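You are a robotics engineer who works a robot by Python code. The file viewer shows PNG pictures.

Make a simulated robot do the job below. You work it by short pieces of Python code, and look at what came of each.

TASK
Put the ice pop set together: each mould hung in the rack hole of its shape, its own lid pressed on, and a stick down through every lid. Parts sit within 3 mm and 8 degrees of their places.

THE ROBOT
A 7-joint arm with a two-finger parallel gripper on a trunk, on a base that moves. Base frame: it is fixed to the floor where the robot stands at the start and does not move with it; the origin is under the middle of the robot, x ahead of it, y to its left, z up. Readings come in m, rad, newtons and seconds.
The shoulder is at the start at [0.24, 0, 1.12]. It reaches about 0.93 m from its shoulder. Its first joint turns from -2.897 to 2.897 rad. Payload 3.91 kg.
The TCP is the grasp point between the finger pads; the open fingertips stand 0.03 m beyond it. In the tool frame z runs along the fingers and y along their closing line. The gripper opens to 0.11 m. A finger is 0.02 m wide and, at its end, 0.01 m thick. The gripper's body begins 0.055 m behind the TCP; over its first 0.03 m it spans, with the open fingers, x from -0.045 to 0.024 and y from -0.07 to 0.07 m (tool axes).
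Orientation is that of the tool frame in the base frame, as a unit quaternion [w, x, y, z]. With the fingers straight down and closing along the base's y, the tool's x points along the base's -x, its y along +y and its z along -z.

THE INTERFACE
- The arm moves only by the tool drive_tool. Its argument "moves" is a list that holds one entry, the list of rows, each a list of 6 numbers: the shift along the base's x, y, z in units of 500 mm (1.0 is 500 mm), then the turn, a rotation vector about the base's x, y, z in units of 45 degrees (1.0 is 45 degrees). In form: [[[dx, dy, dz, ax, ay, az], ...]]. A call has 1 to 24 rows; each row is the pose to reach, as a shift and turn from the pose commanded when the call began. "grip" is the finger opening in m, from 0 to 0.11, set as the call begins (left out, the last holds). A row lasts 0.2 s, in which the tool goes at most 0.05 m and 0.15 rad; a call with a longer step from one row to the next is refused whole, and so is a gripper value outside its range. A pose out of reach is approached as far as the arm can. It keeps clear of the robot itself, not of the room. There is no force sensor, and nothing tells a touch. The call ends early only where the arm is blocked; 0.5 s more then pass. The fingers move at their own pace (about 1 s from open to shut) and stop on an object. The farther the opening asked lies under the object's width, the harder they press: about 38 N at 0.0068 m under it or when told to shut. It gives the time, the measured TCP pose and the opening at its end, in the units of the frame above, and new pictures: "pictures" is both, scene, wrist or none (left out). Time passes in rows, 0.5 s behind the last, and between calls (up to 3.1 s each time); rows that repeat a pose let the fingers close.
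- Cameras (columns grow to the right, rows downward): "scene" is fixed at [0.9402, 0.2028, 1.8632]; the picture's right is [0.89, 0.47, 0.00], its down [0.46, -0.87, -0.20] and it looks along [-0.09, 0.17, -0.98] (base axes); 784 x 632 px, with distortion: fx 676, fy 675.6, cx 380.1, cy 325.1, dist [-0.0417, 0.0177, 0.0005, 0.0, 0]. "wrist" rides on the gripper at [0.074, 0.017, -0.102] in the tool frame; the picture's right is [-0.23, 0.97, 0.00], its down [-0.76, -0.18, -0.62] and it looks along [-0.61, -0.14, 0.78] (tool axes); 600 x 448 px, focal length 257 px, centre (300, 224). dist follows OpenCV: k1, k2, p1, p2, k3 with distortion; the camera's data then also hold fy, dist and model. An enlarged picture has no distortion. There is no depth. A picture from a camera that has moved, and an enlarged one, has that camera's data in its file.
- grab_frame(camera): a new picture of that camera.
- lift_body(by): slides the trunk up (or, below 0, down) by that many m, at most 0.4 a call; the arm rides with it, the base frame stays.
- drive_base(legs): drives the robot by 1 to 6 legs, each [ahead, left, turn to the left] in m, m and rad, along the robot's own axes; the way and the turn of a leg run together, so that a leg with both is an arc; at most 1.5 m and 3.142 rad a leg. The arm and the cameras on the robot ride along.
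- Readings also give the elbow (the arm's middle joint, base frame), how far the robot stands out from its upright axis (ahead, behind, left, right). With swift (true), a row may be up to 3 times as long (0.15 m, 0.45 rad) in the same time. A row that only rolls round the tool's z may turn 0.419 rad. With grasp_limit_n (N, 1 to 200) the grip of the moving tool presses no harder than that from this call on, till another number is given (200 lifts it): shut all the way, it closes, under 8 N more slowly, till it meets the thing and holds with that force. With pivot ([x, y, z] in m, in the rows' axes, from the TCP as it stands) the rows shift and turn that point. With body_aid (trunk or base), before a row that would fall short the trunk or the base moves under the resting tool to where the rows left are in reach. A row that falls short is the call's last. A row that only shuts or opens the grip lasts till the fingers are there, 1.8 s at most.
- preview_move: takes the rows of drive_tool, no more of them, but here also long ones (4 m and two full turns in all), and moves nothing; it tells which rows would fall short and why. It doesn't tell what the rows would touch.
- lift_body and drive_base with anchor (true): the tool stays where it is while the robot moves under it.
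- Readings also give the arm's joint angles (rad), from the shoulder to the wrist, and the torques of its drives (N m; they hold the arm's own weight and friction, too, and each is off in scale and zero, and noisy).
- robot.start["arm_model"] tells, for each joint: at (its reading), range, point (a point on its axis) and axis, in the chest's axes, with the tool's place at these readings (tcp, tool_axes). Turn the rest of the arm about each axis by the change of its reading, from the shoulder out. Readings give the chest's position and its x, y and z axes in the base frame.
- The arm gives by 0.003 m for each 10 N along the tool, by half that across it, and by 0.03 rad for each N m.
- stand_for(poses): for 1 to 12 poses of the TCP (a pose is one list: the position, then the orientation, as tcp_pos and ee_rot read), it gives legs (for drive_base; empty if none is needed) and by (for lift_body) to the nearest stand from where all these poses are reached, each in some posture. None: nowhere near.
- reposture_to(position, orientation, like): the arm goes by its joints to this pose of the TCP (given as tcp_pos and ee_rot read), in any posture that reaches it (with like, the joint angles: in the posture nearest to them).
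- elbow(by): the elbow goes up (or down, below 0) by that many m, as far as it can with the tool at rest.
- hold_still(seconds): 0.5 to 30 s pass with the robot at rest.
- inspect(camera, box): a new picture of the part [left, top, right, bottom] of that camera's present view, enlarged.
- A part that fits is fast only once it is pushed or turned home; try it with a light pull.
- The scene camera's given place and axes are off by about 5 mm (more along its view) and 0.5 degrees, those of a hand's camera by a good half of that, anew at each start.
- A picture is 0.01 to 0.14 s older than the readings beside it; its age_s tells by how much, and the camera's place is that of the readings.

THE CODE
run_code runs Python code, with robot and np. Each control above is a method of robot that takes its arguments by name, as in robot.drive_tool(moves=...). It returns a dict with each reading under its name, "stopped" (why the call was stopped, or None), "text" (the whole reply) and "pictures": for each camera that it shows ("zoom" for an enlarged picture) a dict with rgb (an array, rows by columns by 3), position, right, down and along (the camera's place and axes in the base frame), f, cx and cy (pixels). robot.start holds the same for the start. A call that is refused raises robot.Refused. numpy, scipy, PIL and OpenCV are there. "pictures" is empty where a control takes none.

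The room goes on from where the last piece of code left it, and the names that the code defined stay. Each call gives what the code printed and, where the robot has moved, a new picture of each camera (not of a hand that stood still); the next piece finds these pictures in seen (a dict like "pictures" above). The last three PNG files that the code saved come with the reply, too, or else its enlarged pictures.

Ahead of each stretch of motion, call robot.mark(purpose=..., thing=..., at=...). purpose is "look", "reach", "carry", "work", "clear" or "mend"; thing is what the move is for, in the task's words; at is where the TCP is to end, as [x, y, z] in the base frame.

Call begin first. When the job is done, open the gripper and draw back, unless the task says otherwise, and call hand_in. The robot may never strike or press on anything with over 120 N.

Request:
begin()

```text
The code runs in /workdir/runs/start0.
clock: 0.0
tcp_pos: [0.4699, 0.4859, 1.0842]
ee_rot: [0.0, 0.001, 1.0, -0.001]
gripper_width: 0.1099
joint angles: [-1.895, 1.67, 1.236, 1.553, 1.471, 1.904, -2.833]
joint torques: [-1.88, 17.74, -6.69, 0.07, -0.21, 0.04, -0.02]
elbow: [0.1575, 0.3489, 1.1677]
trunk travel left (down, up): [-0.635, 0.047]
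robot x, y, heading: [0.0004, 0.0014, 0.004]
stands out: [0.515, 0.34, 0.555, 0.34]
chest position: [0.1401, 0.0005, 1.1203]
chest axes: [[1.0, 0.0, 0.0], [0.0, 1.0, 0.0], [0.0, 0.0, 1.0]]
at 0 s; pictures: scene, wrist
```

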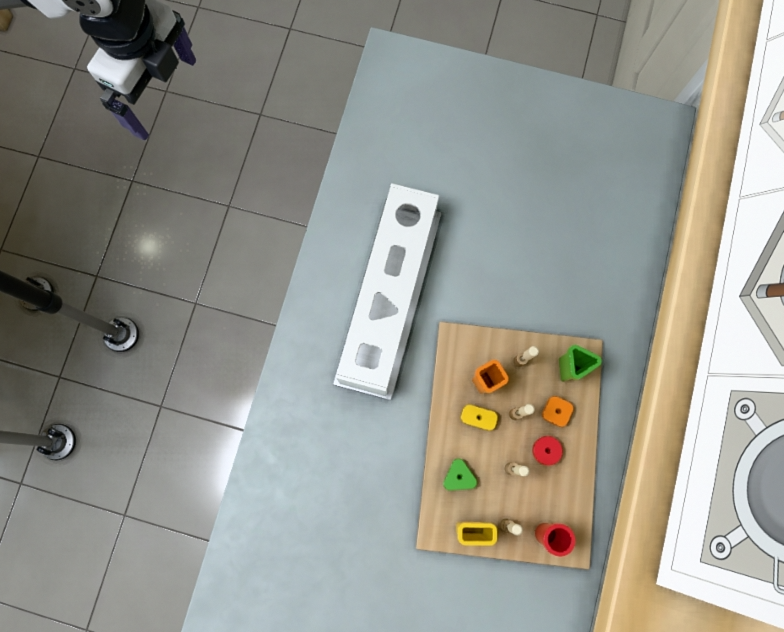

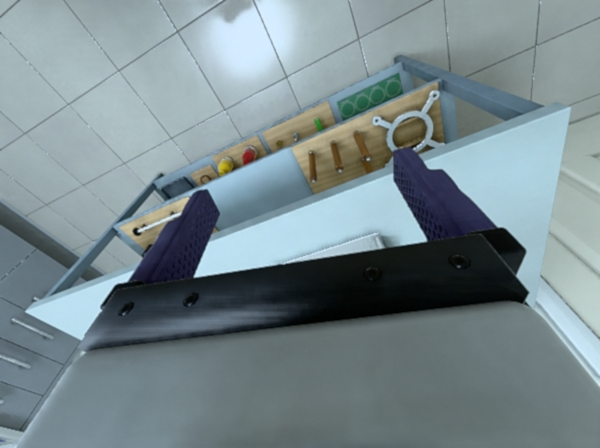

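```python
print(robot.start.keys())
print(robot.start['arm_model'])
for k,v in robot.start['pictures'].items():
    print(k,{a:b for a,b in v.items() if a!='rgb'})
r=robot.inspect(camera='scene',box=[400,300,630,590])
print(r['text'])
print({a:b for a,b in r['pictures']['zoom'].items() if a!='rgb'})
r=robot.inspect(camera='scene',box=[300,170,480,410])
```

```text
dict_keys(['stopped', 'text', 'clock', 'tcp_pos', 'ee_rot', 'gripper_width', 'joint angles', 'joint torques', 'elbow', 'trunk travel left (down, up)', 'robot x, y, heading', 'stands out', 'chest position', 'chest axes', 'pictures', 'arm_model'])
{'at': [-1.89595, 1.67045, 1.23657, 1.55404, 1.47149, 1.90485, -2.83319], 'range': [[-2.86234, 2.86234], [-1.15192, 2.16421], [-2.56563, 2.56563], [0.03491, 2.56563], [-2.86234, 2.86234], [-2.00713, 2.00713], [-3.00197, 3.00197]], 'point': [[0.1, 0.0, 0.1], [0.1, 0.0, 0.0], [0.0657, 0.1018, 0.0107], [0.0175, 0.349, 0.0473], [0.1094, 0.4151, 0.0884], [0.3298, 0.4853, 0.1688], [0.3298, 0.4853, 0.0988]], 'axis': [[0.0, 0.0, -1.0], [0.9476, 0.3195, 0.0], [-0.3179, 0.9429, 0.0995], [0.2809, 0.1939, -0.9399], [0.9001, 0.2867, 0.3281], [-0.3036, 0.9528, 0.0003], [0.0002, 0.0004, -1.0]], 'slides': [False, False, False, False, False, False, False], 'tcp': [0.3298, 0.4854, -0.0362], 'tool_axes': [[-1.0, 0.0, -0.0002], [0.0, 1.0, 0.0004], [0.0002, 0.0004, -1.0]]}
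scene {'position': array([0.9402, 0.2028, 1.8632]), 'right': array([0.8852, 0.4652, 0.    ]), 'down': array([ 0.4561, -0.868 , -0.1965]), 'along': array([-0.0914,  0.1739, -0.9805]), 'f': 676.0, 'cx': 380.1, 'cy': 325.1, 'fy': 675.6, 'dist': array([-0.0417,  0.0177,  0.0005,  0.    ,  0.    ]), 'model': 'radial', 'age_s': 0.103}
wrist {'position': array([0.3959, 0.5008, 1.1849]), 'right': array([2.274e-01, 9.738e-01, 7.000e-04]), 'down': array([ 0.7618, -0.1784,  0.6227]), 'along': array([ 0.6066, -0.1411, -0.7825]), 'f': 256.8, 'cx': 300.0, 'cy': 224.0, 'age_s': 0.103}
2.17 times; it has an f, cx and cy of its own
{'position': array([0.9402, 0.2028, 1.8632]), 'right': array([0.8852, 0.4652, 0.    ]), 'down': array([ 0.4561, -0.868 , -0.1965]), 'along': array([-0.0914,  0.1739, -0.9805]), 'f': 1467.5, 'cx': 96.2, 'cy': 54.8, 'age_s': 0.103}
at 0 s; pictures: 002_zoom.png, 003_zoom.png
```

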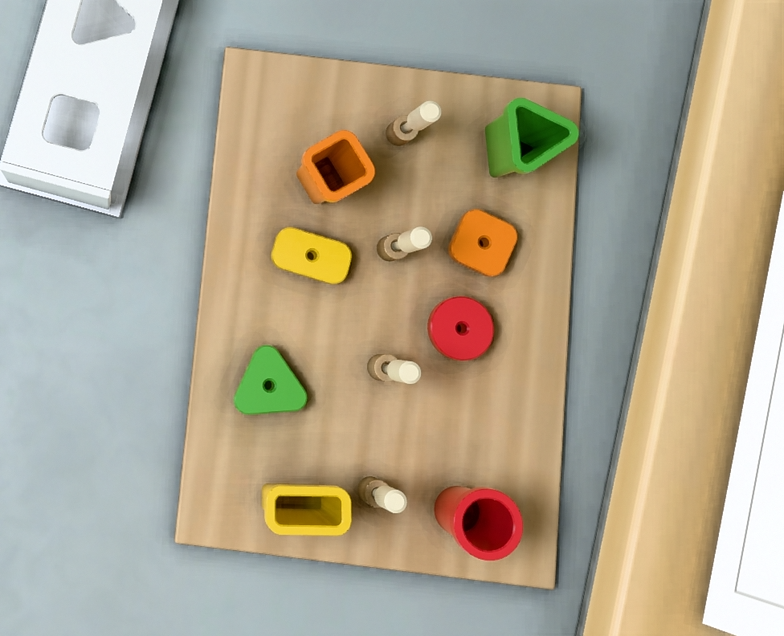

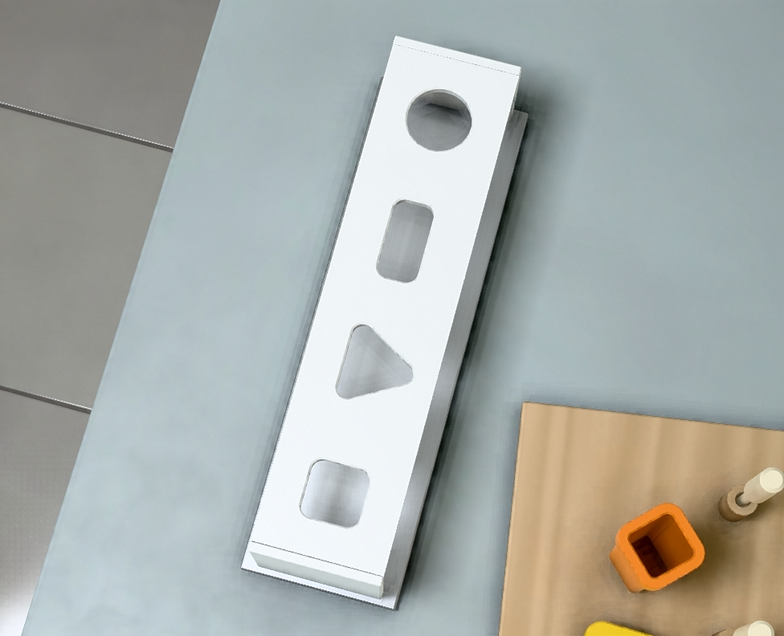

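```python
import cv2
from PIL import Image
Z={}
for n,b in dict(a=[460,330,610,450],b=[430,430,590,570],c=[320,270,450,410]).items():
    r=robot.inspect(camera='scene',box=b)
    Z[n]=r['pictures']['zoom']
    print(r['text'],Z[n]['rgb'].shape)
```

```text
5.18 times; it has an f, cx and cy of its own (636, 784, 3)
4.48 times; it has an f, cx and cy of its own (636, 784, 3)
4.54 times; it has an f, cx and cy of its own (636, 784, 3)
at 0 s; pictures: 004_zoom.png, 005_zoom.png, 006_zoom.png
```

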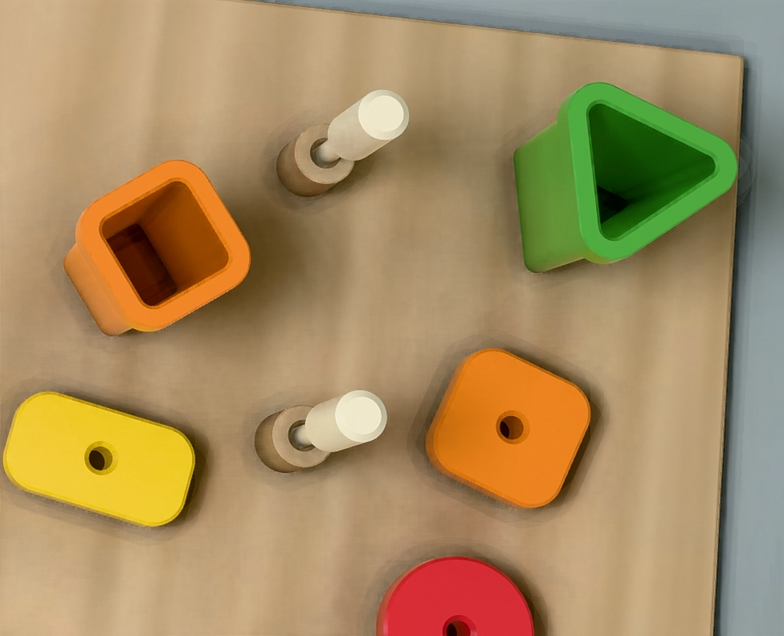

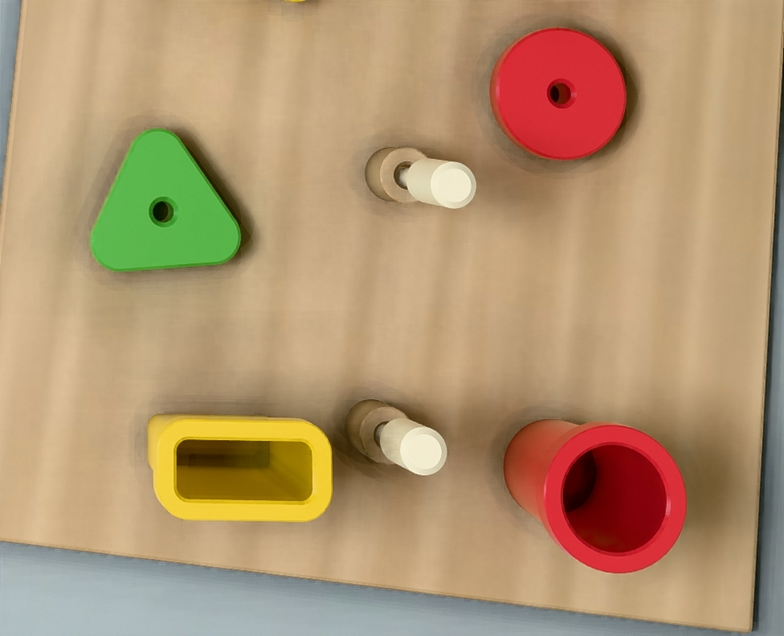

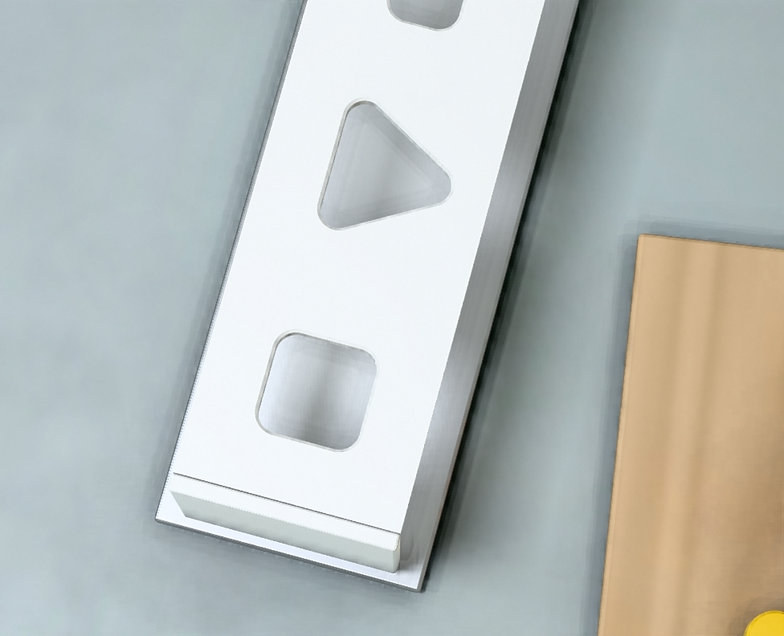

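```python
from scipy.spatial.transform import Rotation as Rot
np.set_printoptions(precision=4,suppress=True,linewidth=160)
def ray(c,u,v):
    fy=c.get('fy',c['f'])
    if 'dist' in c:
        K=np.array([[c['f'],0,c['cx']],[0,fy,c['cy']],[0,0,1]])
        x,y=cv2.undistortPoints(np.array([[[u,v]]],float),K,np.array(c['dist'],float))[0,0]
    else:
        x,y=(u-c['cx'])/c['f'],(v-c['cy'])/fy
    d=x*np.array(c['right'])+y*np.array(c['down'])+np.array(c['along'])
    return np.array(c['position']),d/np.linalg.norm(d)
def onz(c,u,v,z):
    o,d=ray(c,u,v); return o+d*(z-o[2])/d[2]
def proj(c,P):
    P=np.atleast_2d(P)-c['position']
    x=P@c['right'];y=P@c['down'];z=P@c['along']
    x=x/z;y=y/z
    if 'dist' in c:
        k1,k2,p1,p2,k3=c['dist'];r2=x*x+y*y;s=1+k1*r2+k2*r2*r2+k3*r2**3
        x,y=x*s+2*p1*x*y+p2*(r2+2*x*x),y*s+p1*(r2+2*y*y)+2*p2*x*y
    return np.stack([c['cx']+c['f']*x,c['cy']+c.get('fy',c['f'])*y],1)
def tri(*obs):
    A=np.zeros((3,3));b=np.zeros(3);R=[]
    for c,u,v in obs:
        o,d=ray(c,u,v);M=np.eye(3)-np.outer(d,d);A+=M;b+=M@o;R.append((o,M))
    P=np.linalg.solve(A,b)
    return P,[round(float(np.linalg.norm(M@(P-o))),4) for o,M in R]
S0=robot.start['pictures']['scene'];W0=robot.start['pictures']['wrist']
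print(tri((S0,371,28),(W0,570,106)))
print(tri((S0,391,184),(W0,379,234)))
r=robot.inspect(camera='wrist',box=[260,190,420,300]);Z['w0']=r['pictures']['zoom']
r=robot.inspect(camera='scene',box=[360,165,470,255]);Z['d']=r['pictures']['zoom']
```

```text
(array([0.5768, 0.8585, 0.7951]), [0.0043, 0.0043])
(array([0.7464, 0.5904, 0.8166]), [0.016, 0.016])
at 0 s; pictures: 007_zoom.png, 008_zoom.png
```

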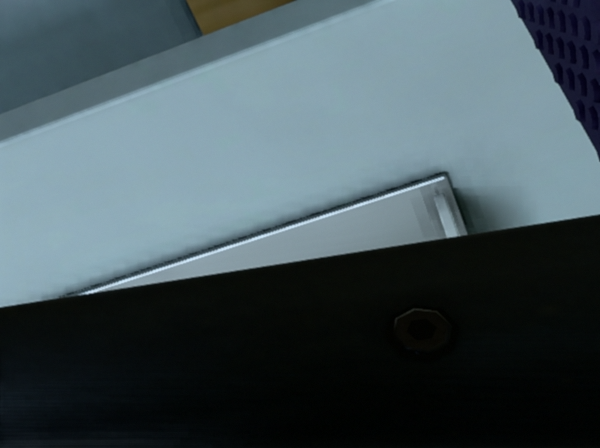

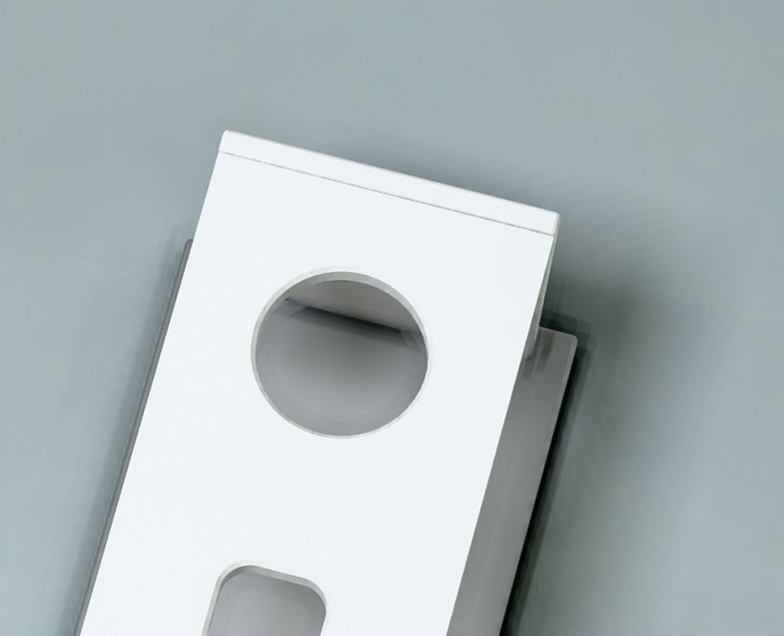

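```python
print(tri((Z['d'],188,239),(Z['w0'],445,174)))
zt=0.80
for n,(u,v) in dict(tc=(371,28),te=(183,630),tc2=(695,107),b1=(440,322),b2=(603,340),b3=(590,569),b4=(417,549)).items():
    print(n,onz(S0,u,v,zt))
for n,(u,v,h) in dict(hc=(407.5,215,.08),hr=(395,260,.08),ht=(381,306,.08),hs=(368.5,356,.08),mo=(492,376,.08),mg=(580,362,.08),my=(477,534,.08),mr=(560,540,.08),ly=(479,418,.03),lo=(558,411,.03),lr=(548,450,.03),lg=(460,477,.03),s1=(533,352,.11),s2=(529,410,.11),s3=(524,470,.11),s4=(517,529,.11)).items():
    print(n,onz(S0,u,v,zt+h))
print(np.array(S0['rgb']).shape)
```

```text
(array([0.7495, 0.5817, 0.8007]), [0.0045, 0.0045])
tc [0.5765 0.8603 0.8   ]
te [ 0.7969 -0.1537  0.8   ]
tc2 [1.1455 0.9885 0.8   ]
b1 [0.9239 0.4406 0.8   ]
b2 [1.1689 0.5362 0.8   ]
b3 [1.2957 0.2065 0.8   ]
b4 [1.0509 0.1119 0.8   ]
hc [0.8055 0.5495 0.88  ]
hr [0.8217 0.4767 0.88  ]
ht [0.8362 0.4035 0.88  ]
hs [0.855  0.3282 0.88  ]
mo [1.0288 0.3861 0.88  ]
mg [1.1349 0.4651 0.88  ]
my [1.1079 0.1758 0.88  ]
mr [1.215  0.2223 0.88  ]
ly [1.0439 0.3285 0.83  ]
lo [1.1462 0.394  0.83  ]
lr [1.1575 0.3337 0.83  ]
lg [1.0574 0.2365 0.83  ]
s1 [1.0631 0.4388 0.91  ]
s2 [1.0933 0.3614 0.91  ]
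s3 [1.1227 0.2834 0.91  ]
s4 [1.1483 0.2077 0.91  ]
(632, 784, 3)
at 0 s; pictures: none, as the robot has not moved
```

```python
pix=dict(hc=(407.5,215),hr=(395,260),ht=(381,306),hs=(368.5,356),mo=(492,376),mg=(580,362),my=(477,534),mr=(560,540),ly=(479,418),lo=(558,411),lr=(548,450),lg=(460,477),s1=(528,355),s2=(523,412),s3=(518,470),s4=(513,527))
SZ={}
for n,(u,v) in pix.items():
    b=[int(u-55),int(v-44),int(u+55),int(v+44)]
    r=robot.inspect(camera='scene',box=b); SZ[n]=r['pictures']['zoom']
print(r['text'])
print({k:robot.start[k] for k in robot.start if k not in('pictures','text','arm_model')})
def mont(ims,fn,cols=4):
    h=max(i.shape[0] for i in ims);w=max(i.shape[1] for i in ims)
    rows=(len(ims)+cols-1)//cols
    M=np.zeros((rows*h,cols*w,3),np.uint8)
    for k,i in enumerate(ims): M[k//cols*h:k//cols*h+i.shape[0],k%cols*w:k%cols*w+i.shape[1]]=i
    Image.fromarray(M).save(fn)
mont([SZ[n]['rgb'][118:518,192:592] for n in ['hc','hr','ht','hs','mr','my','mg','mo']],'m1.png')
mont([SZ[n]['rgb'][118:518,192:592] for n in ['lr','ly','lg','lo','s1','s2','s3','s4']],'m2.png')
```

```text
7.05 times; it has an f, cx and cy of its own
{'stopped': None, 'clock': 0.0, 'tcp_pos': [0.4699, 0.4859, 1.0842], 'ee_rot': [0.0, 0.001, 1.0, -0.001], 'gripper_width': 0.1099, 'joint angles': [-1.895, 1.67, 1.236, 1.553, 1.471, 1.904, -2.833], 'joint torques': [-1.88, 17.74, -6.69, 0.07, -0.21, 0.04, -0.02], 'elbow': [0.1575, 0.3489, 1.1677], 'trunk travel left (down, up)': [-0.635, 0.047], 'robot x, y, heading': [0.0004, 0.0014, 0.004], 'stands out': [0.515, 0.34, 0.555, 0.34], 'chest position': [0.1401, 0.0005, 1.1203], 'chest axes': [[1.0, 0.0, 0.0], [0.0, 1.0, 0.0], [0.0, 0.0, 1.0]]}
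at 0 s; pictures: m1.png, m2.png
```

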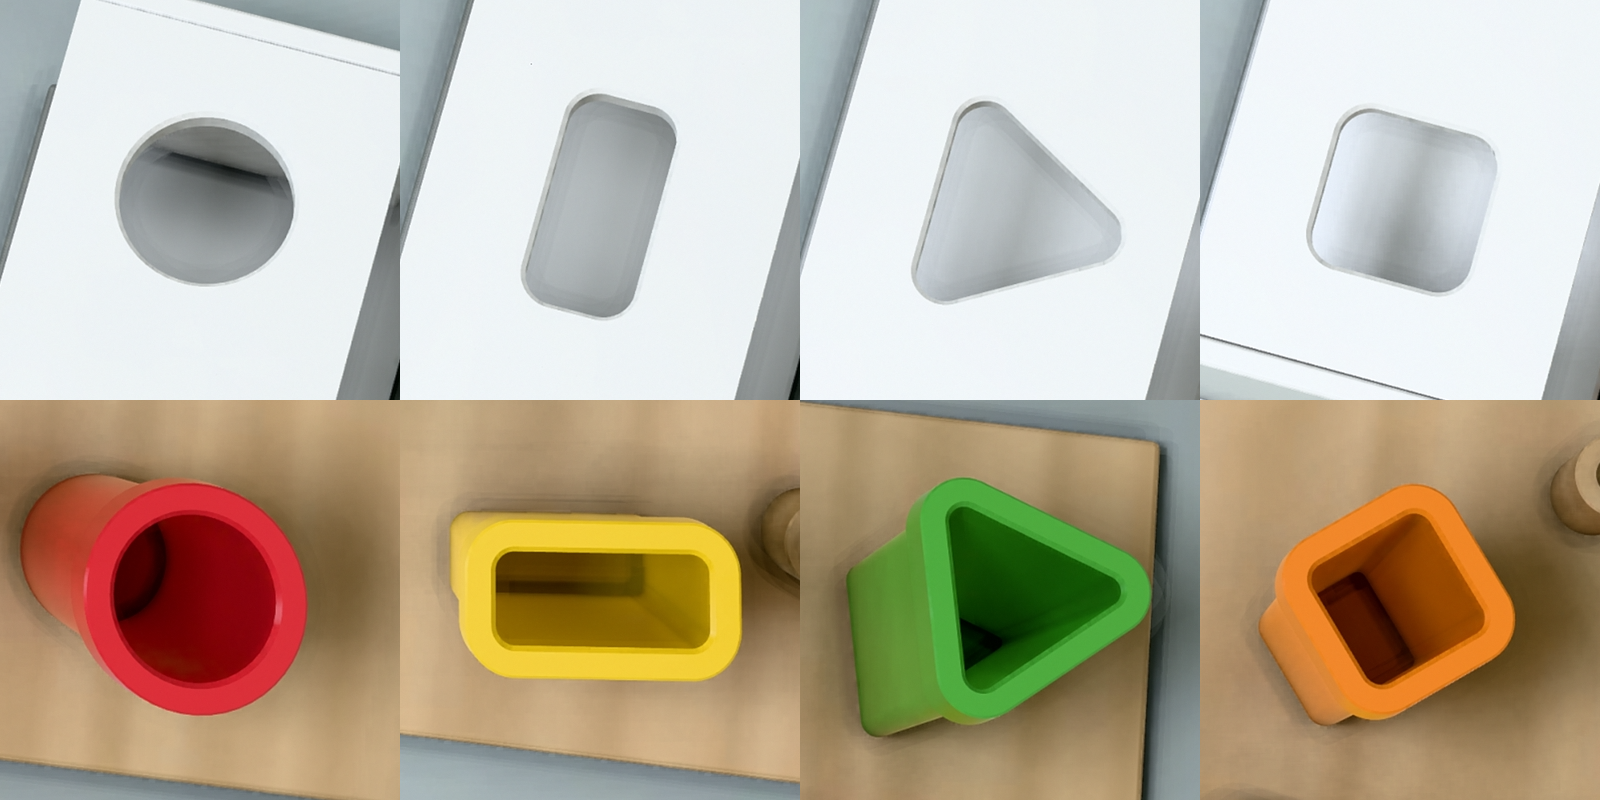

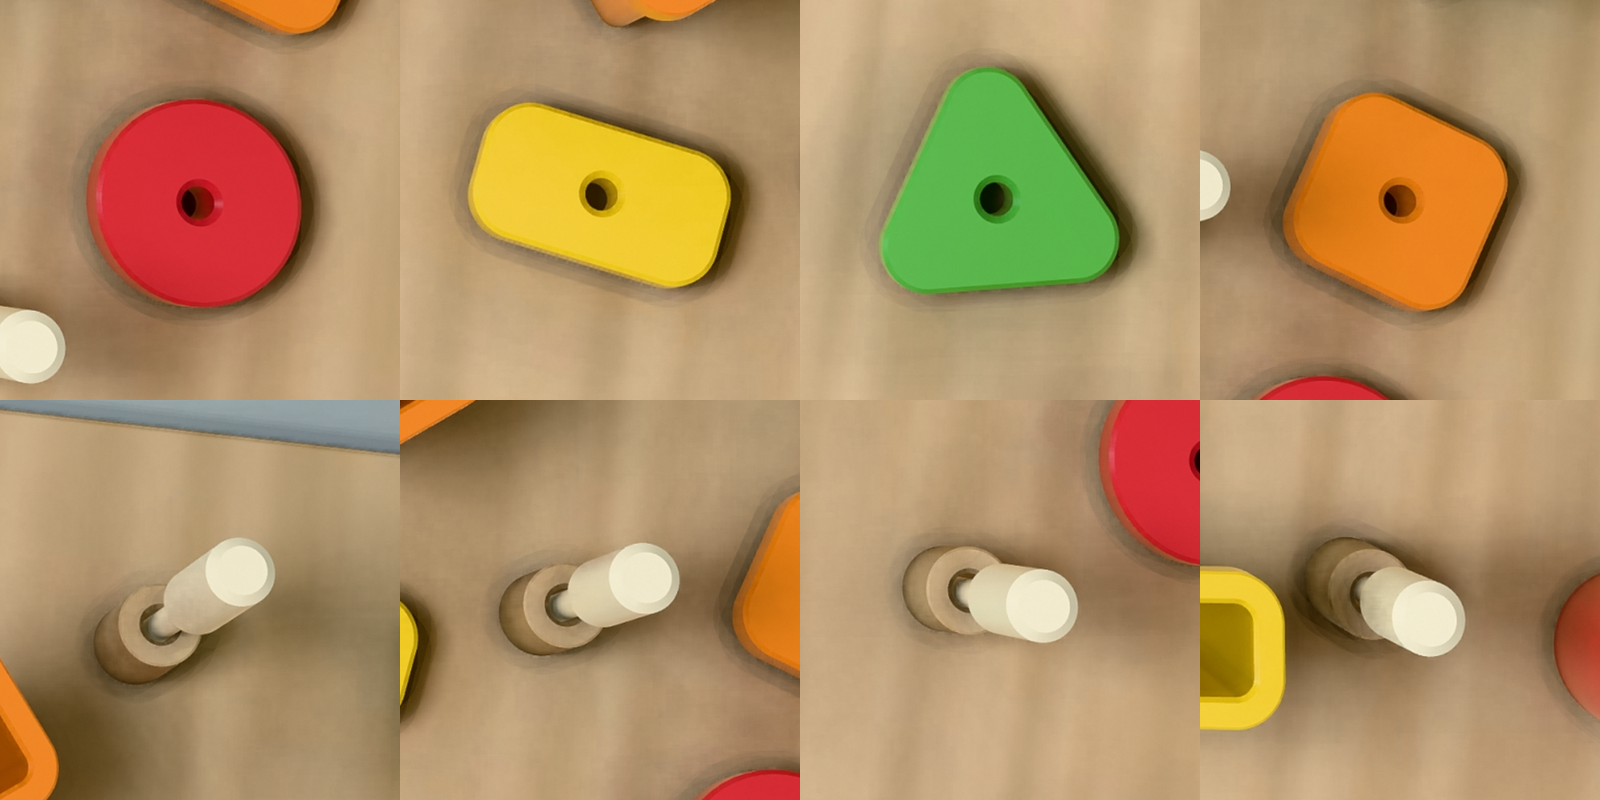

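```python
def Rt(psi):
    p=np.radians(psi);c,s=np.cos(p),np.sin(p)
    return np.array([[c,s,0],[s,-c,0],[0,0,-1.]])
def quat(R):
    x,y,z,w=Rot.from_matrix(R).as_quat();return [float(w),float(x),float(y),float(z)]
poses=[]
for (x,y,z,p) in [(1.215,0.222,0.9,102),(1.215,0.222,1.02,102),(1.108,0.176,.9,27),(1.135,.465,.9,122),(1.029,.386,.9,57),(1.1575,.334,.84,102),(.8055,.5495,.91,102.6),(.855,.328,.91,102.6),(.855,.328,1.02,102.6)]:
    poses.append([x,y,z]+quat(Rt(p)))
print(robot.stand_for(poses=poses))
AM=robot.start['arm_model']
def fk(q):
    R=np.eye(3);t=np.zeros(3);pts=[]
    for i in range(7):
        a=np.array(AM['axis'][i]);a=a/np.linalg.norm(a);p=np.array(AM['point'][i])
        pts.append(R@p+t)
        Ri=Rot.from_rotvec(a*(q[i]-AM['at'][i])).as_matrix()
        t=R@(p-Ri@p)+t;R=R@Ri
    return R@np.array(AM['tcp'])+t,R@np.array(AM['tool_axes']).T,pts
from scipy.optimize import least_squares
def ik(P,R,q0,ez=None):
    def f(q):
        p,r,pts=fk(q)
        return np.r_[(p-P)*100,Rot.from_matrix(r@R.T).as_rotvec()*30,(q-q0)*0.02,0 if ez is None else (pts[3][2]-ez)*3]
    return least_squares(f,q0).x
h=np.radians(12.3);Rb=Rot.from_euler('z',h).as_matrix();ch=np.array([0.3165,0.171,0])+Rb@[0.14,0,1.12]
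q=np.array(AM['at'])
for P in poses:
    R=Rot.from_quat(P[4:]+P[3:4]).as_matrix()
    q=ik(Rb.T@(np.array(P[:3])-ch),Rb.T@R,q,0.05);print(P[:3],q,np.linalg.norm(Rb@fk(q)[0]+ch-P[:3]).round(4))
```

```text
{'stopped': None, 'text': 'legs: [[0.375, 0.075, 0.0], [0.0, 0.0, 0.262]]\nby: 0.0', 'legs': [[0.375, 0.075, 0.0], [0.0, 0.0, 0.262]], 'by': 0.0, 'pictures': {}}
[1.215, 0.222, 0.9] [-0.2531  1.7443  1.9436  1.011   1.219   1.357  -2.2525] 0.0
[1.215, 0.222, 1.02] [-0.2658  1.7025  1.484   0.9526  1.513   1.7176 -2.2623] 0.0
[1.108, 0.176, 0.9] [-0.4687  1.7293  1.7705  1.5706  1.4091  1.3738 -1.3265] 0.0
[1.135, 0.465, 0.9] [-0.7549  1.7383  1.8624  1.2084  1.3057  1.3636 -2.3157] 0.0
[1.029, 0.386, 0.9] [-0.9943  1.7264  1.736   1.7898  1.4523  1.3775 -1.5512] 0.0
[1.1575, 0.334, 0.84] [-0.5282  1.7545  2.0473  1.2716  1.2324  1.1843 -2.1973] 0.0
[0.8055, 0.5495, 0.91] [-1.745   1.7201  1.6698  2.1163  1.4932  1.4095 -1.9336] 0.0
[0.855, 0.328, 0.91] [-1.3211  1.7174  1.6439  2.4147  1.5271  1.4131 -2.6608] 0.0
[0.855, 0.328, 1.02] [-1.3171  1.6817  1.2751  2.363   1.2805  1.6958 -2.6567] 0.0
at 0 s; pictures: scene, wrist
```

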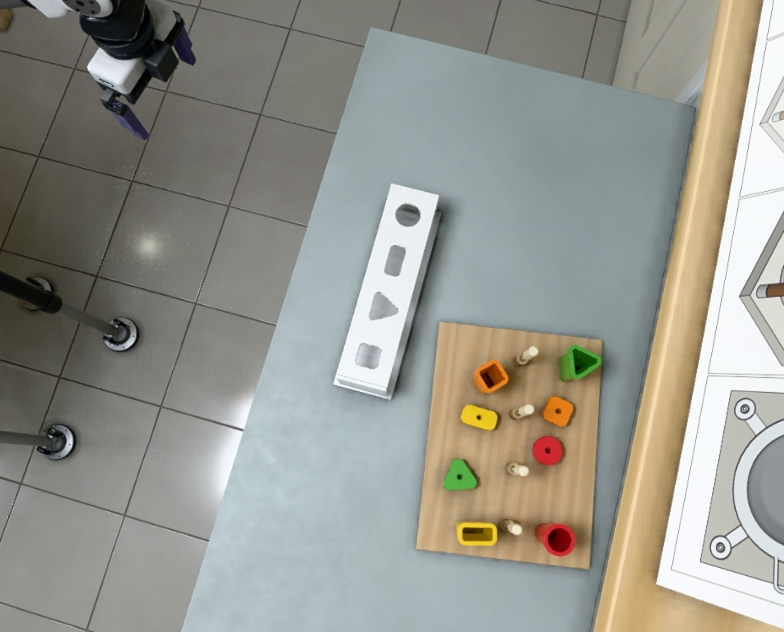

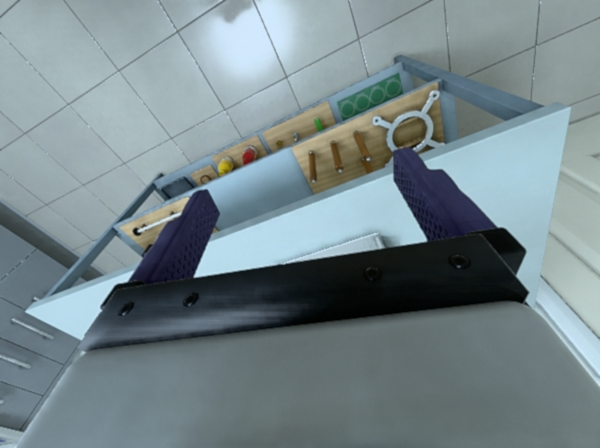

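```python
th=0.213
d=Rot.from_euler('z',-th/2).apply([0.3228,0.1417,0])/np.sinc(th/2/np.pi)
robot.mark(purpose='reach',thing='moulds',at=[0.679,0.716,1.084])
r=robot.drive_base(legs=[[float(d[0]),float(d[1]),th]])
print(r['text'])
last=r
```

```text
clock: 2.4
tcp_pos: [0.6711, 0.7183, 1.0849]
ee_rot: [-0.001, -0.111, 0.994, 0.0]
gripper_width: 0.1099
joint angles: [-1.895, 1.67, 1.236, 1.553, 1.471, 1.906, -2.833]
joint torques: [-2.29, 17.57, -5.96, -0.01, -0.11, -0.05, -0.07]
elbow: [0.3945, 0.5206, 1.167]
trunk travel left (down, up): [-0.635, 0.047]
robot x, y, heading: [0.3174, 0.1408, 0.219]
stands out: [0.515, 0.34, 0.555, 0.34]
chest position: [0.455, 0.1745, 1.12]
chest axes: [[0.9755, 0.2198, 0.0005], [-0.2198, 0.9755, 0.0005], [-0.0004, -0.0006, 1.0]]
at 2 s; pictures: scene, wrist
```

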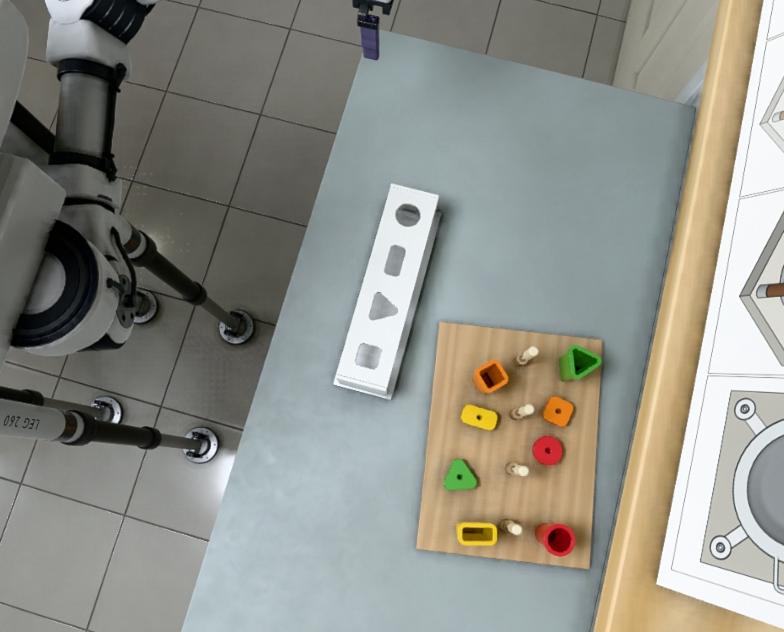

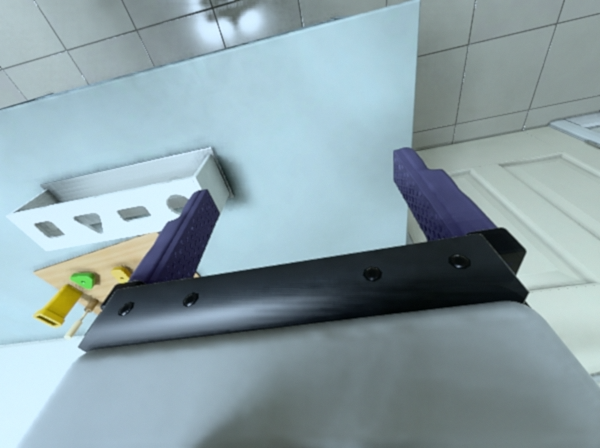

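```python
import pickle
def Rq(q): return Rot.from_quat([q[1],q[2],q[3],q[0]]).as_matrix()
def mosaic(k=4,box=(0,0,600,336)):
    tw,thh=600//k,448//k
    f=None;M=None
    x0,y0,x1,y1=box
    for ty in range(y0,y1,thh-4):
        for tx in range(x0,x1,tw-4):
            a=min(tx,600-tw);b=min(ty,448-thh)
            c=robot.inspect(camera='wrist',box=[a,b,a+tw,b+thh])['pictures']['zoom']
            if M is None:
                f=c['f'];s=f/256.8
                cx,cy=(300-x0)*s,(224-y0)*s
                M=np.zeros((int((y1-y0)*s),int((x1-x0)*s),3),np.uint8)
            q=f/c['f']
            A=np.array([[q,0,cx-q*c['cx']],[0,q,cy-q*c['cy']]])
            w=cv2.warpAffine(c['rgb'],A,M.shape[1::-1],flags=cv2.INTER_LINEAR)
            m=np.zeros(c['rgb'].shape[:2],np.uint8);m[2:-2,2:-2]=255
            m=cv2.warpAffine(m,A,M.shape[1::-1],flags=cv2.INTER_NEAREST)>0
            M[m]=w[m]
    return dict(rgb=M,f=f,cx=cx,cy=cy,**{n:np.array(c[n]) for n in('position','right','down','along')})
V={}
def view(n,k=4,box=(0,0,600,290),save=True):
    c=mosaic(k,box);c['tcp']=np.array(last['tcp_pos']);c['q']=last['ee_rot'];c['w']=last['gripper_width'];V[n]=c
    if save: Image.fromarray(c['rgb']).save(n+'.png')
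    return c
def Rcam(c): 
    R=np.stack([c['right'],c['down'],c['along']],1);u,s,vt=np.linalg.svd(R);return u@vt
view('v1',save=False)
def pose():
    return np.array(last['tcp_pos']),Rq(last['ee_rot'])
def yaw(R): return np.degrees(np.arctan2(R[1,0],R[0,0]))
def path(wps,vmax=0.045,wmax=0.135,blend=0.03,endv=0.012,P0=None,R0=None):
    # wps: list of (pos, R or None); returns absolute poses, corners rounded
    if P0 is None: P0,R0=pose()
    Ps=[P0];Rs=[R0]
    for p,R in wps: Ps.append(np.array(p,float));Rs.append(Rs[-1] if R is None else R)
    X=[];rv=np.zeros(3)
    for i in range(len(Ps)-1):
        dr=Rot.from_matrix(Rs[i+1]@Rs[i].T).as_rotvec()
        L=max(np.linalg.norm(Ps[i+1]-Ps[i]),np.linalg.norm(dr)*vmax/wmax)
        n=max(1,int(round(L/0.001)))
        for t in np.arange(n)/n: X.append(np.r_[Ps[i]+t*(Ps[i+1]-Ps[i]),Rot.from_matrix(Rot.from_rotvec(dr*t).as_matrix()@Rs[i]@R0.T).as_rotvec()])
    X.append(np.r_[Ps[-1],Rot.from_matrix(Rs[-1]@R0.T).as_rotvec()]);X=np.array(X)
    b=int(min(blend*1000,len(X)//2-1))
    if b>0 and len(wps)>1:
        Xp=np.r_[2*X[0]-X[b:0:-1],X,2*X[-1]-X[-2:-b-2:-1]]
        X=np.stack([np.convolve(Xp[:,j],np.ones(2*b+1)/(2*b+1),'valid') for j in range(6)],1)
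    ds=np.maximum(np.linalg.norm(np.diff(X[:,:3],axis=0),axis=1),np.linalg.norm(np.diff(X[:,3:],axis=0),axis=1)*vmax/wmax)
    s=np.r_[0,np.cumsum(ds+1e-9)];L=s[-1]
    n=1
    while True:
        st=np.array([min(vmax,0.022*(i+1),endv*1.8**(n-1-i)) for i in range(n)])
        if st.sum()>=L:break
        n+=1
    ss=np.cumsum(st)*L/st.sum()
    Y=np.stack([np.interp(ss,s,X[:,j]) for j in range(6)],1)
    return np.c_[(Y[:,:3]-P0)/0.5,Y[:,3:]/(np.pi/4)]
LOG=[]
def run(rows,**kw):
    global last
    r=robot.drive_tool(moves=[np.array(rows).tolist()],**kw);last=r;LOG.append({k:v for k,v in r.items() if k!='pictures'})
    P,R=pose()
    print('t',r['clock'],'rows',len(rows),'P',P,'yaw %.2f'%yaw(R),'tilt',np.degrees(R[:2,2]).round(2),'w',r['gripper_width'],'stop',r['stopped'],'q',np.round(r['joint angles'],2))
    return r
def go(wps,grip=None,lim=None,**kw):
    k={}
    if grip is not None:k['grip']=grip
    if lim is not None:k['grasp_limit_n']=lim
    return run(path(wps,**kw),**k)
rows=path([([0.82,0.52,1.04],Rt(120))])
print(robot.preview_move(moves=[rows.tolist()])['text'])
robot.mark(purpose='reach',thing='orange square mould',at=[1.029,0.386,0.91])
run(rows)
view('v2');
```

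```text
every row is in reach
t 5.3 rows 12 P [0.8175 0.5194 1.0391] yaw 119.90 tilt [-0.11 -0.2 ] w 0.1099 stop None q [-1.72  1.78  1.36  2.04  1.28  1.66 -2.23]
at 5 s; pictures: scene, wrist
```

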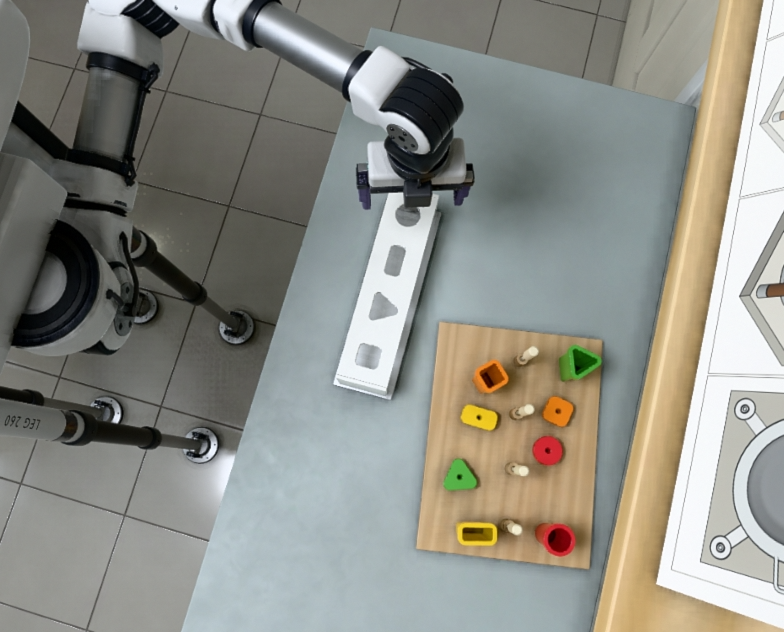

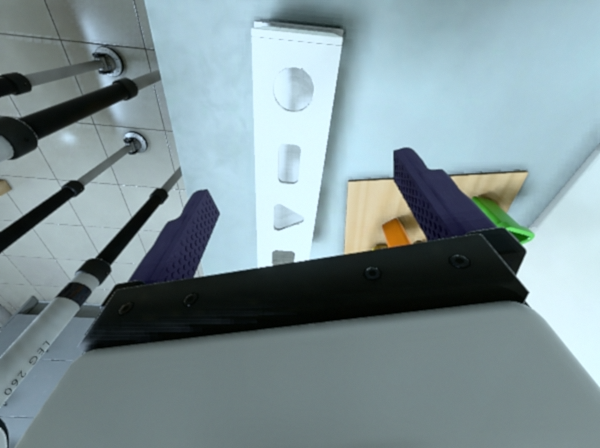

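```python
r=robot.grab_frame(camera='wrist');print(r.keys());print(r['text'])
for n,c,p,q in [('w0',W0,robot.start['tcp_pos'],robot.start['ee_rot'])]+[(n,V[n],V[n]['tcp'],V[n]['q']) for n in V]:
    R=Rq(q);print(n,R.T@(c['position']-p),(R.T@Rcam(c)).T.ravel(),c['position'])
print(r['pictures']['wrist']['position'],seen['wrist']['position'])
print(V['v2']['rgb'].shape)
Image.fromarray(V['v2']['rgb'][:,800:2300]).save('a.png')
Image.fromarray(V['v1']['rgb'][400:,:1200]).save('b.png')
```

```text
dict_keys(['stopped', 'text', 'taken', 'pictures'])
taken
w0 [ 0.074   0.0146 -0.1007] [-0.2255  0.9742 -0.0027 -0.7622 -0.1781 -0.6224 -0.6068 -0.1383  0.7827] [0.3959 0.5008 1.1849]
v1 [ 0.074   0.0184 -0.1012] [-0.2286  0.9735 -0.0005 -0.7599 -0.1788 -0.625  -0.6085 -0.1425  0.7806] [0.5951 0.72   1.1863]
v2 [ 0.0733  0.0167 -0.1011] [-0.2266  0.974  -0.001  -0.7633 -0.1782 -0.6209 -0.6049 -0.14    0.7839] [0.7956 0.5916 1.14  ]
[0.7956 0.5916 1.14  ] [0.7956 0.5916 1.14  ]
(1160, 2400, 3)
at 5 s; pictures: a.png, b.png
```

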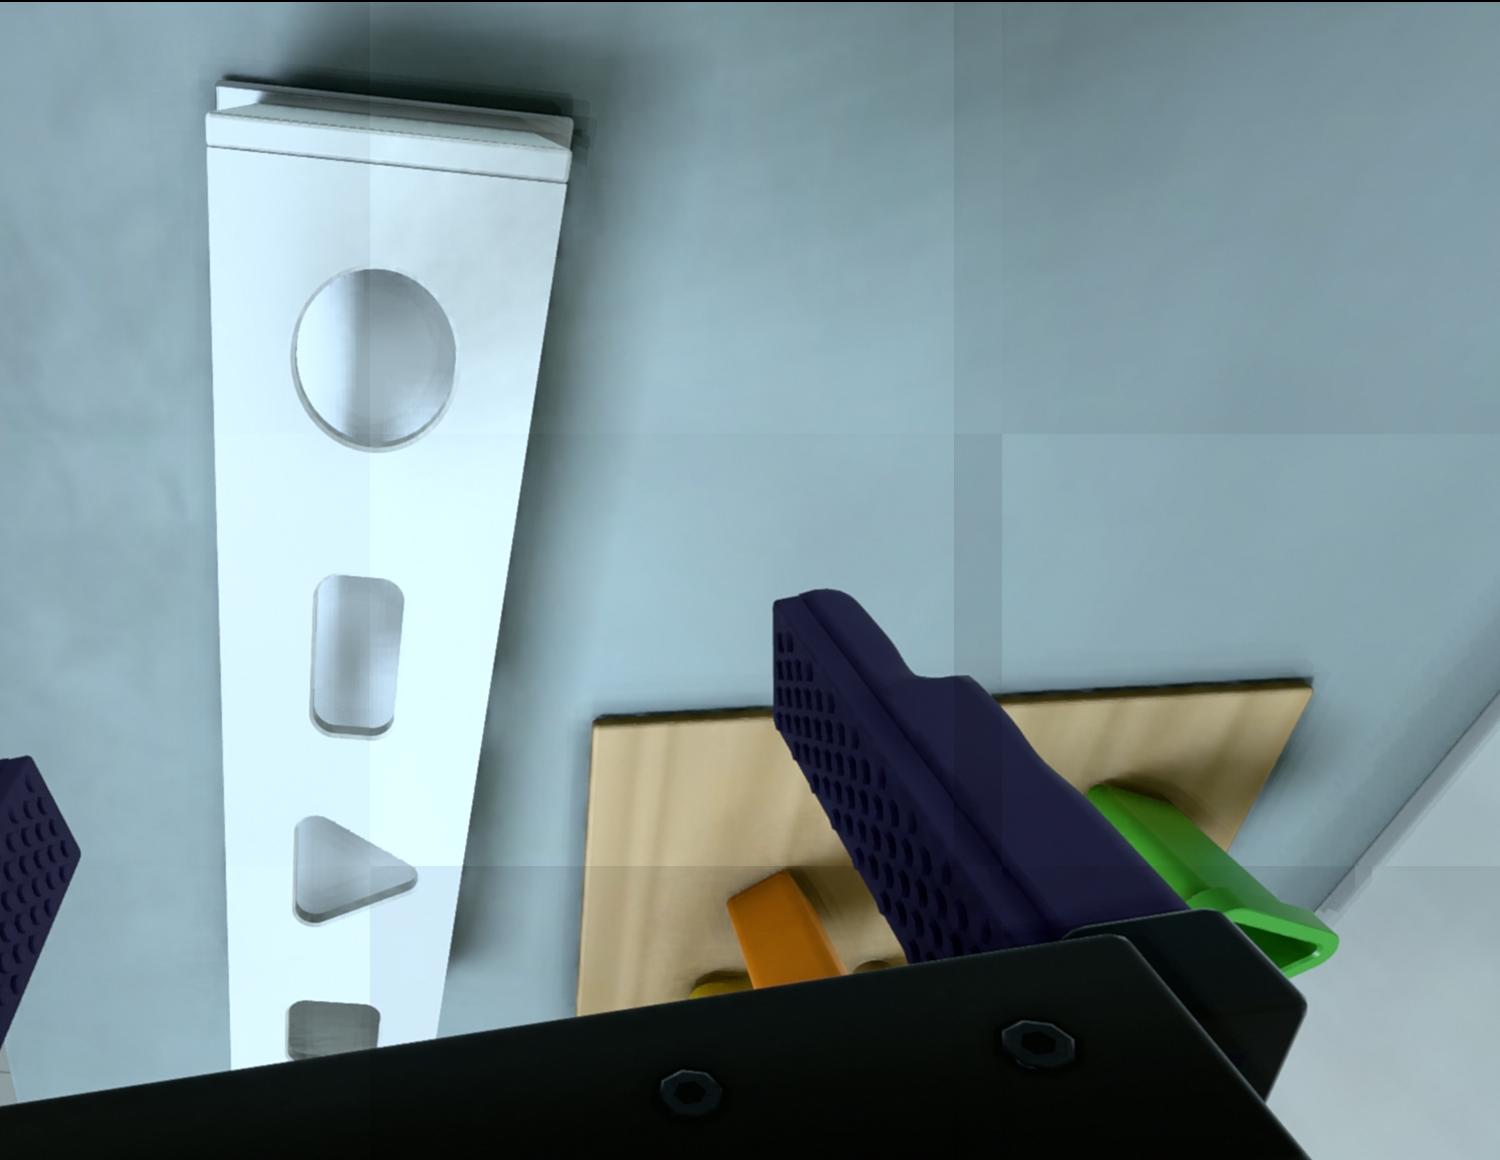

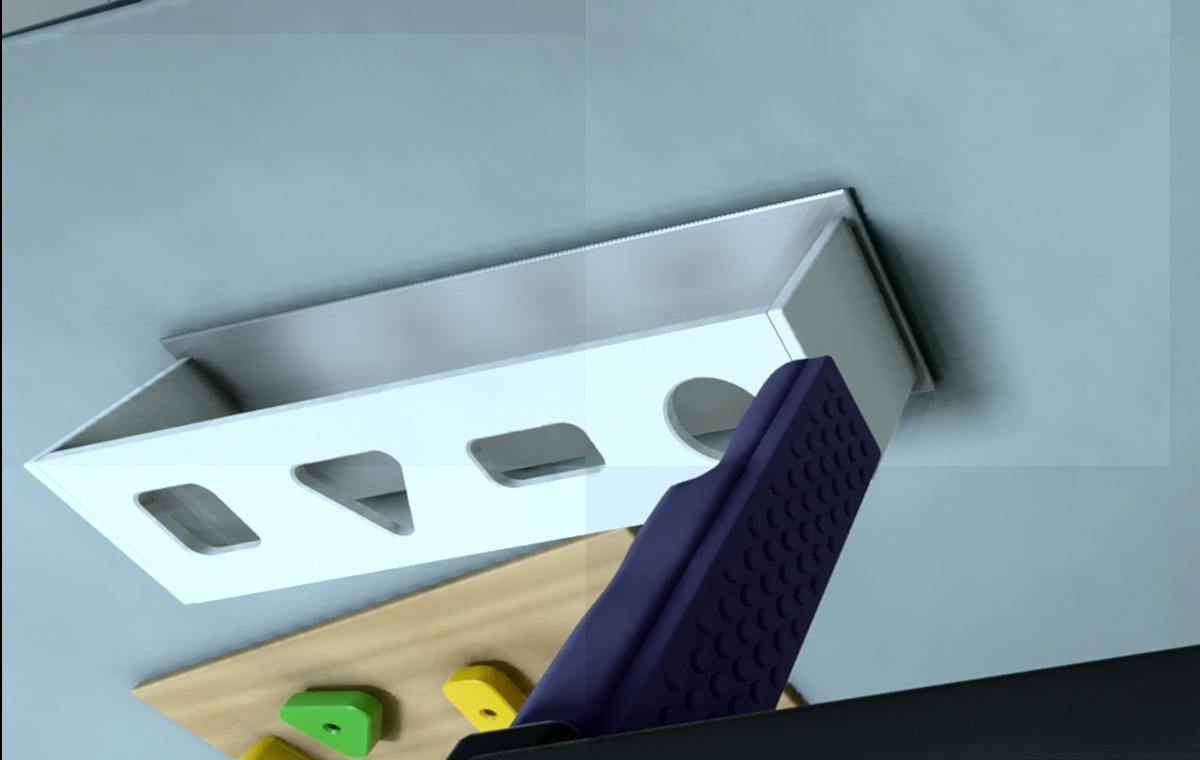

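```python
v1,v2=V['v1'],V['v2']
def sz(n,u,v):
    i=['hc','hr','ht','hs','mr','my','mg','mo','lr','ly','lg','lo','s1','s2','s3','s4'].index(n)%8
    return (SZ[n],u-(i%4)*400+192,v-(i//4)*400+118)
print('round hole',tri(sz('hc',206,200),(v2,1176,357)))
print('rect hole',tri(sz('hr',600,205),(v2,1157,657),(v1,537,855)))
print('rack corner',tri((Z['d'],220,151),(v2,1007,146),(v1,767,711)))
print('rack corner',tri((Z['d'],555,235),(v2,1367,183)))
print('board',tri((Z['c'],639,235),(v2,1395,721)))
print('board',tri((Z['a'],743,57),(v2,2111,686)))
print('board',tri((S0,417,549),(v1,133,1090)))
print('lg',tri(sz('lg',996,199),(v1,333,1127)))
print('ly',tri(sz('ly',601,194),(v1,488,1113)))
print('mg vertex',tri(sz('mg',1150,592),(v2,2137,943)))
```

```text
round hole (array([0.8058, 0.5451, 0.8922]), [0.002, 0.002])
rect hole (array([0.82  , 0.473 , 0.8811]), [0.0034, 0.0026, 0.0024])
rack corner (array([0.7603, 0.5742, 0.8829]), [0.0039, 0.0044, 0.0025])
rack corner (array([0.8339, 0.5873, 0.8973]), [0.0035, 0.0035])
board (array([0.9198, 0.4374, 0.806 ]), [0.0037, 0.0037])
board (array([1.1632, 0.5278, 0.8044]), [0.0073, 0.0073])
board (array([1.0473, 0.1087, 0.7959]), [0.0049, 0.0049])
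lg (array([1.0546, 0.2336, 0.8173]), [0.0047, 0.0047])
ly (array([1.0413, 0.3277, 0.8192]), [0.0048, 0.0048])
mg vertex (array([1.1565, 0.4731, 0.8879]), [0.0066, 0.0066])
at 5 s; pictures: none, as the robot has not moved
```

```python
CMD=[np.array([0.82,0.52,1.04])+0, Rt(120)]
# dead-reckoned command: rows are computed from CMD, readings give the mean offset
def go(wps,grip=None,lim=None,**kw):
    k={}
    if grip is not None:k['grip']=grip
    if lim is not None:k['grasp_limit_n']=lim
    rows=path(wps,P0=CMD[0],R0=CMD[1],**kw)
    r=run(rows,**k)
    CMD[0]=CMD[0]+rows[-1,:3]*0.5;CMD[1]=Rot.from_rotvec(rows[-1,3:]*np.pi/4).as_matrix()@CMD[1]
    P,R=pose();print('   read-cmd mm',((P-CMD[0])*1000).round(1),'deg',np.degrees(Rot.from_matrix(R@CMD[1].T).as_rotvec()).round(2))
    LOG[-1]['cmd']=(CMD[0].copy(),CMD[1].copy())
    return r
V['v2']['cmd']=(CMD[0].copy(),CMD[1].copy())
_view=view
def view(n,**k):
    c=_view(n,**k);c['cmd']=(CMD[0].copy(),CMD[1].copy());c['ja']=last['joint angles'];c['chest']=(last['chest position'],last['chest axes']);return c
go([([1.026,0.384,1.0],Rt(57))],grip=0.08)
view('v3');
```

```text
t 7.9 rows 11 P [1.0273 0.3858 0.9986] yaw 57.13 tilt [ 0.01 -0.26] w 0.08 stop None q [-1.04  1.72  1.48  1.74  1.4   1.63 -1.49]
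   read-cmd mm [ 1.3  1.8 -1.4] deg [-0.26 -0.01  0.13]
at 8 s; pictures: scene, wrist
```

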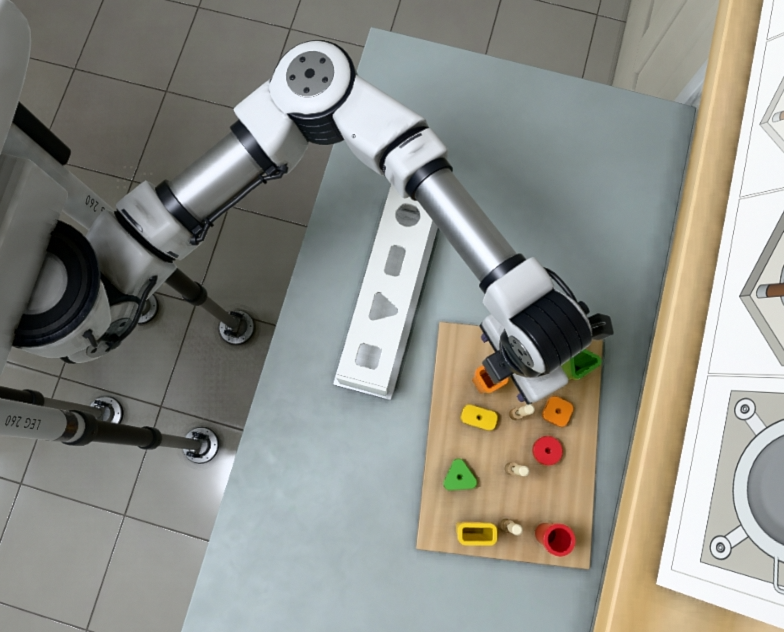

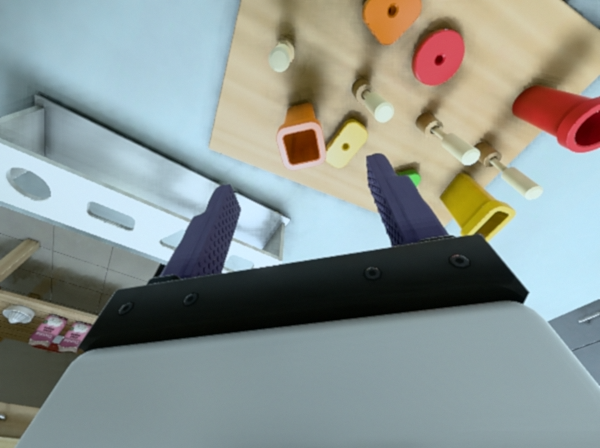

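```python
v3=V['v3']
Image.fromarray(v3['rgb'][:1000,1000:2400]).save('a.png')
Image.fromarray(v3['rgb'][300:,:1300]).save('b.png')
R=Rq(v3['q']);print(R.T@(v3['position']-v3['tcp']),(R.T@Rcam(v3)).T.ravel())
for n in ['v2','v3']:
    c=V[n];P,R=c['cmd'];print(R.T@(c['position']-P),(R.T@Rcam(c)).T.ravel())
print(v3['f'],v3['cx'],v3['cy'])
```

```text
[ 0.0734  0.0183 -0.1027] [-0.228   0.9736  0.001  -0.7609 -0.1776 -0.6241 -0.6074 -0.1431  0.7814]
[ 0.0742  0.0147 -0.1   ] [-0.2283  0.9736  0.0019 -0.7618 -0.1774 -0.6231 -0.6062 -0.1437  0.7822]
[ 0.0761  0.018  -0.1011] [-0.2258  0.9742 -0.0024 -0.759  -0.1775 -0.6264 -0.6106 -0.1397  0.7795]
1027.3 1200.1168224299065 896.0872274143302
at 8 s; pictures: a.png, b.png
```

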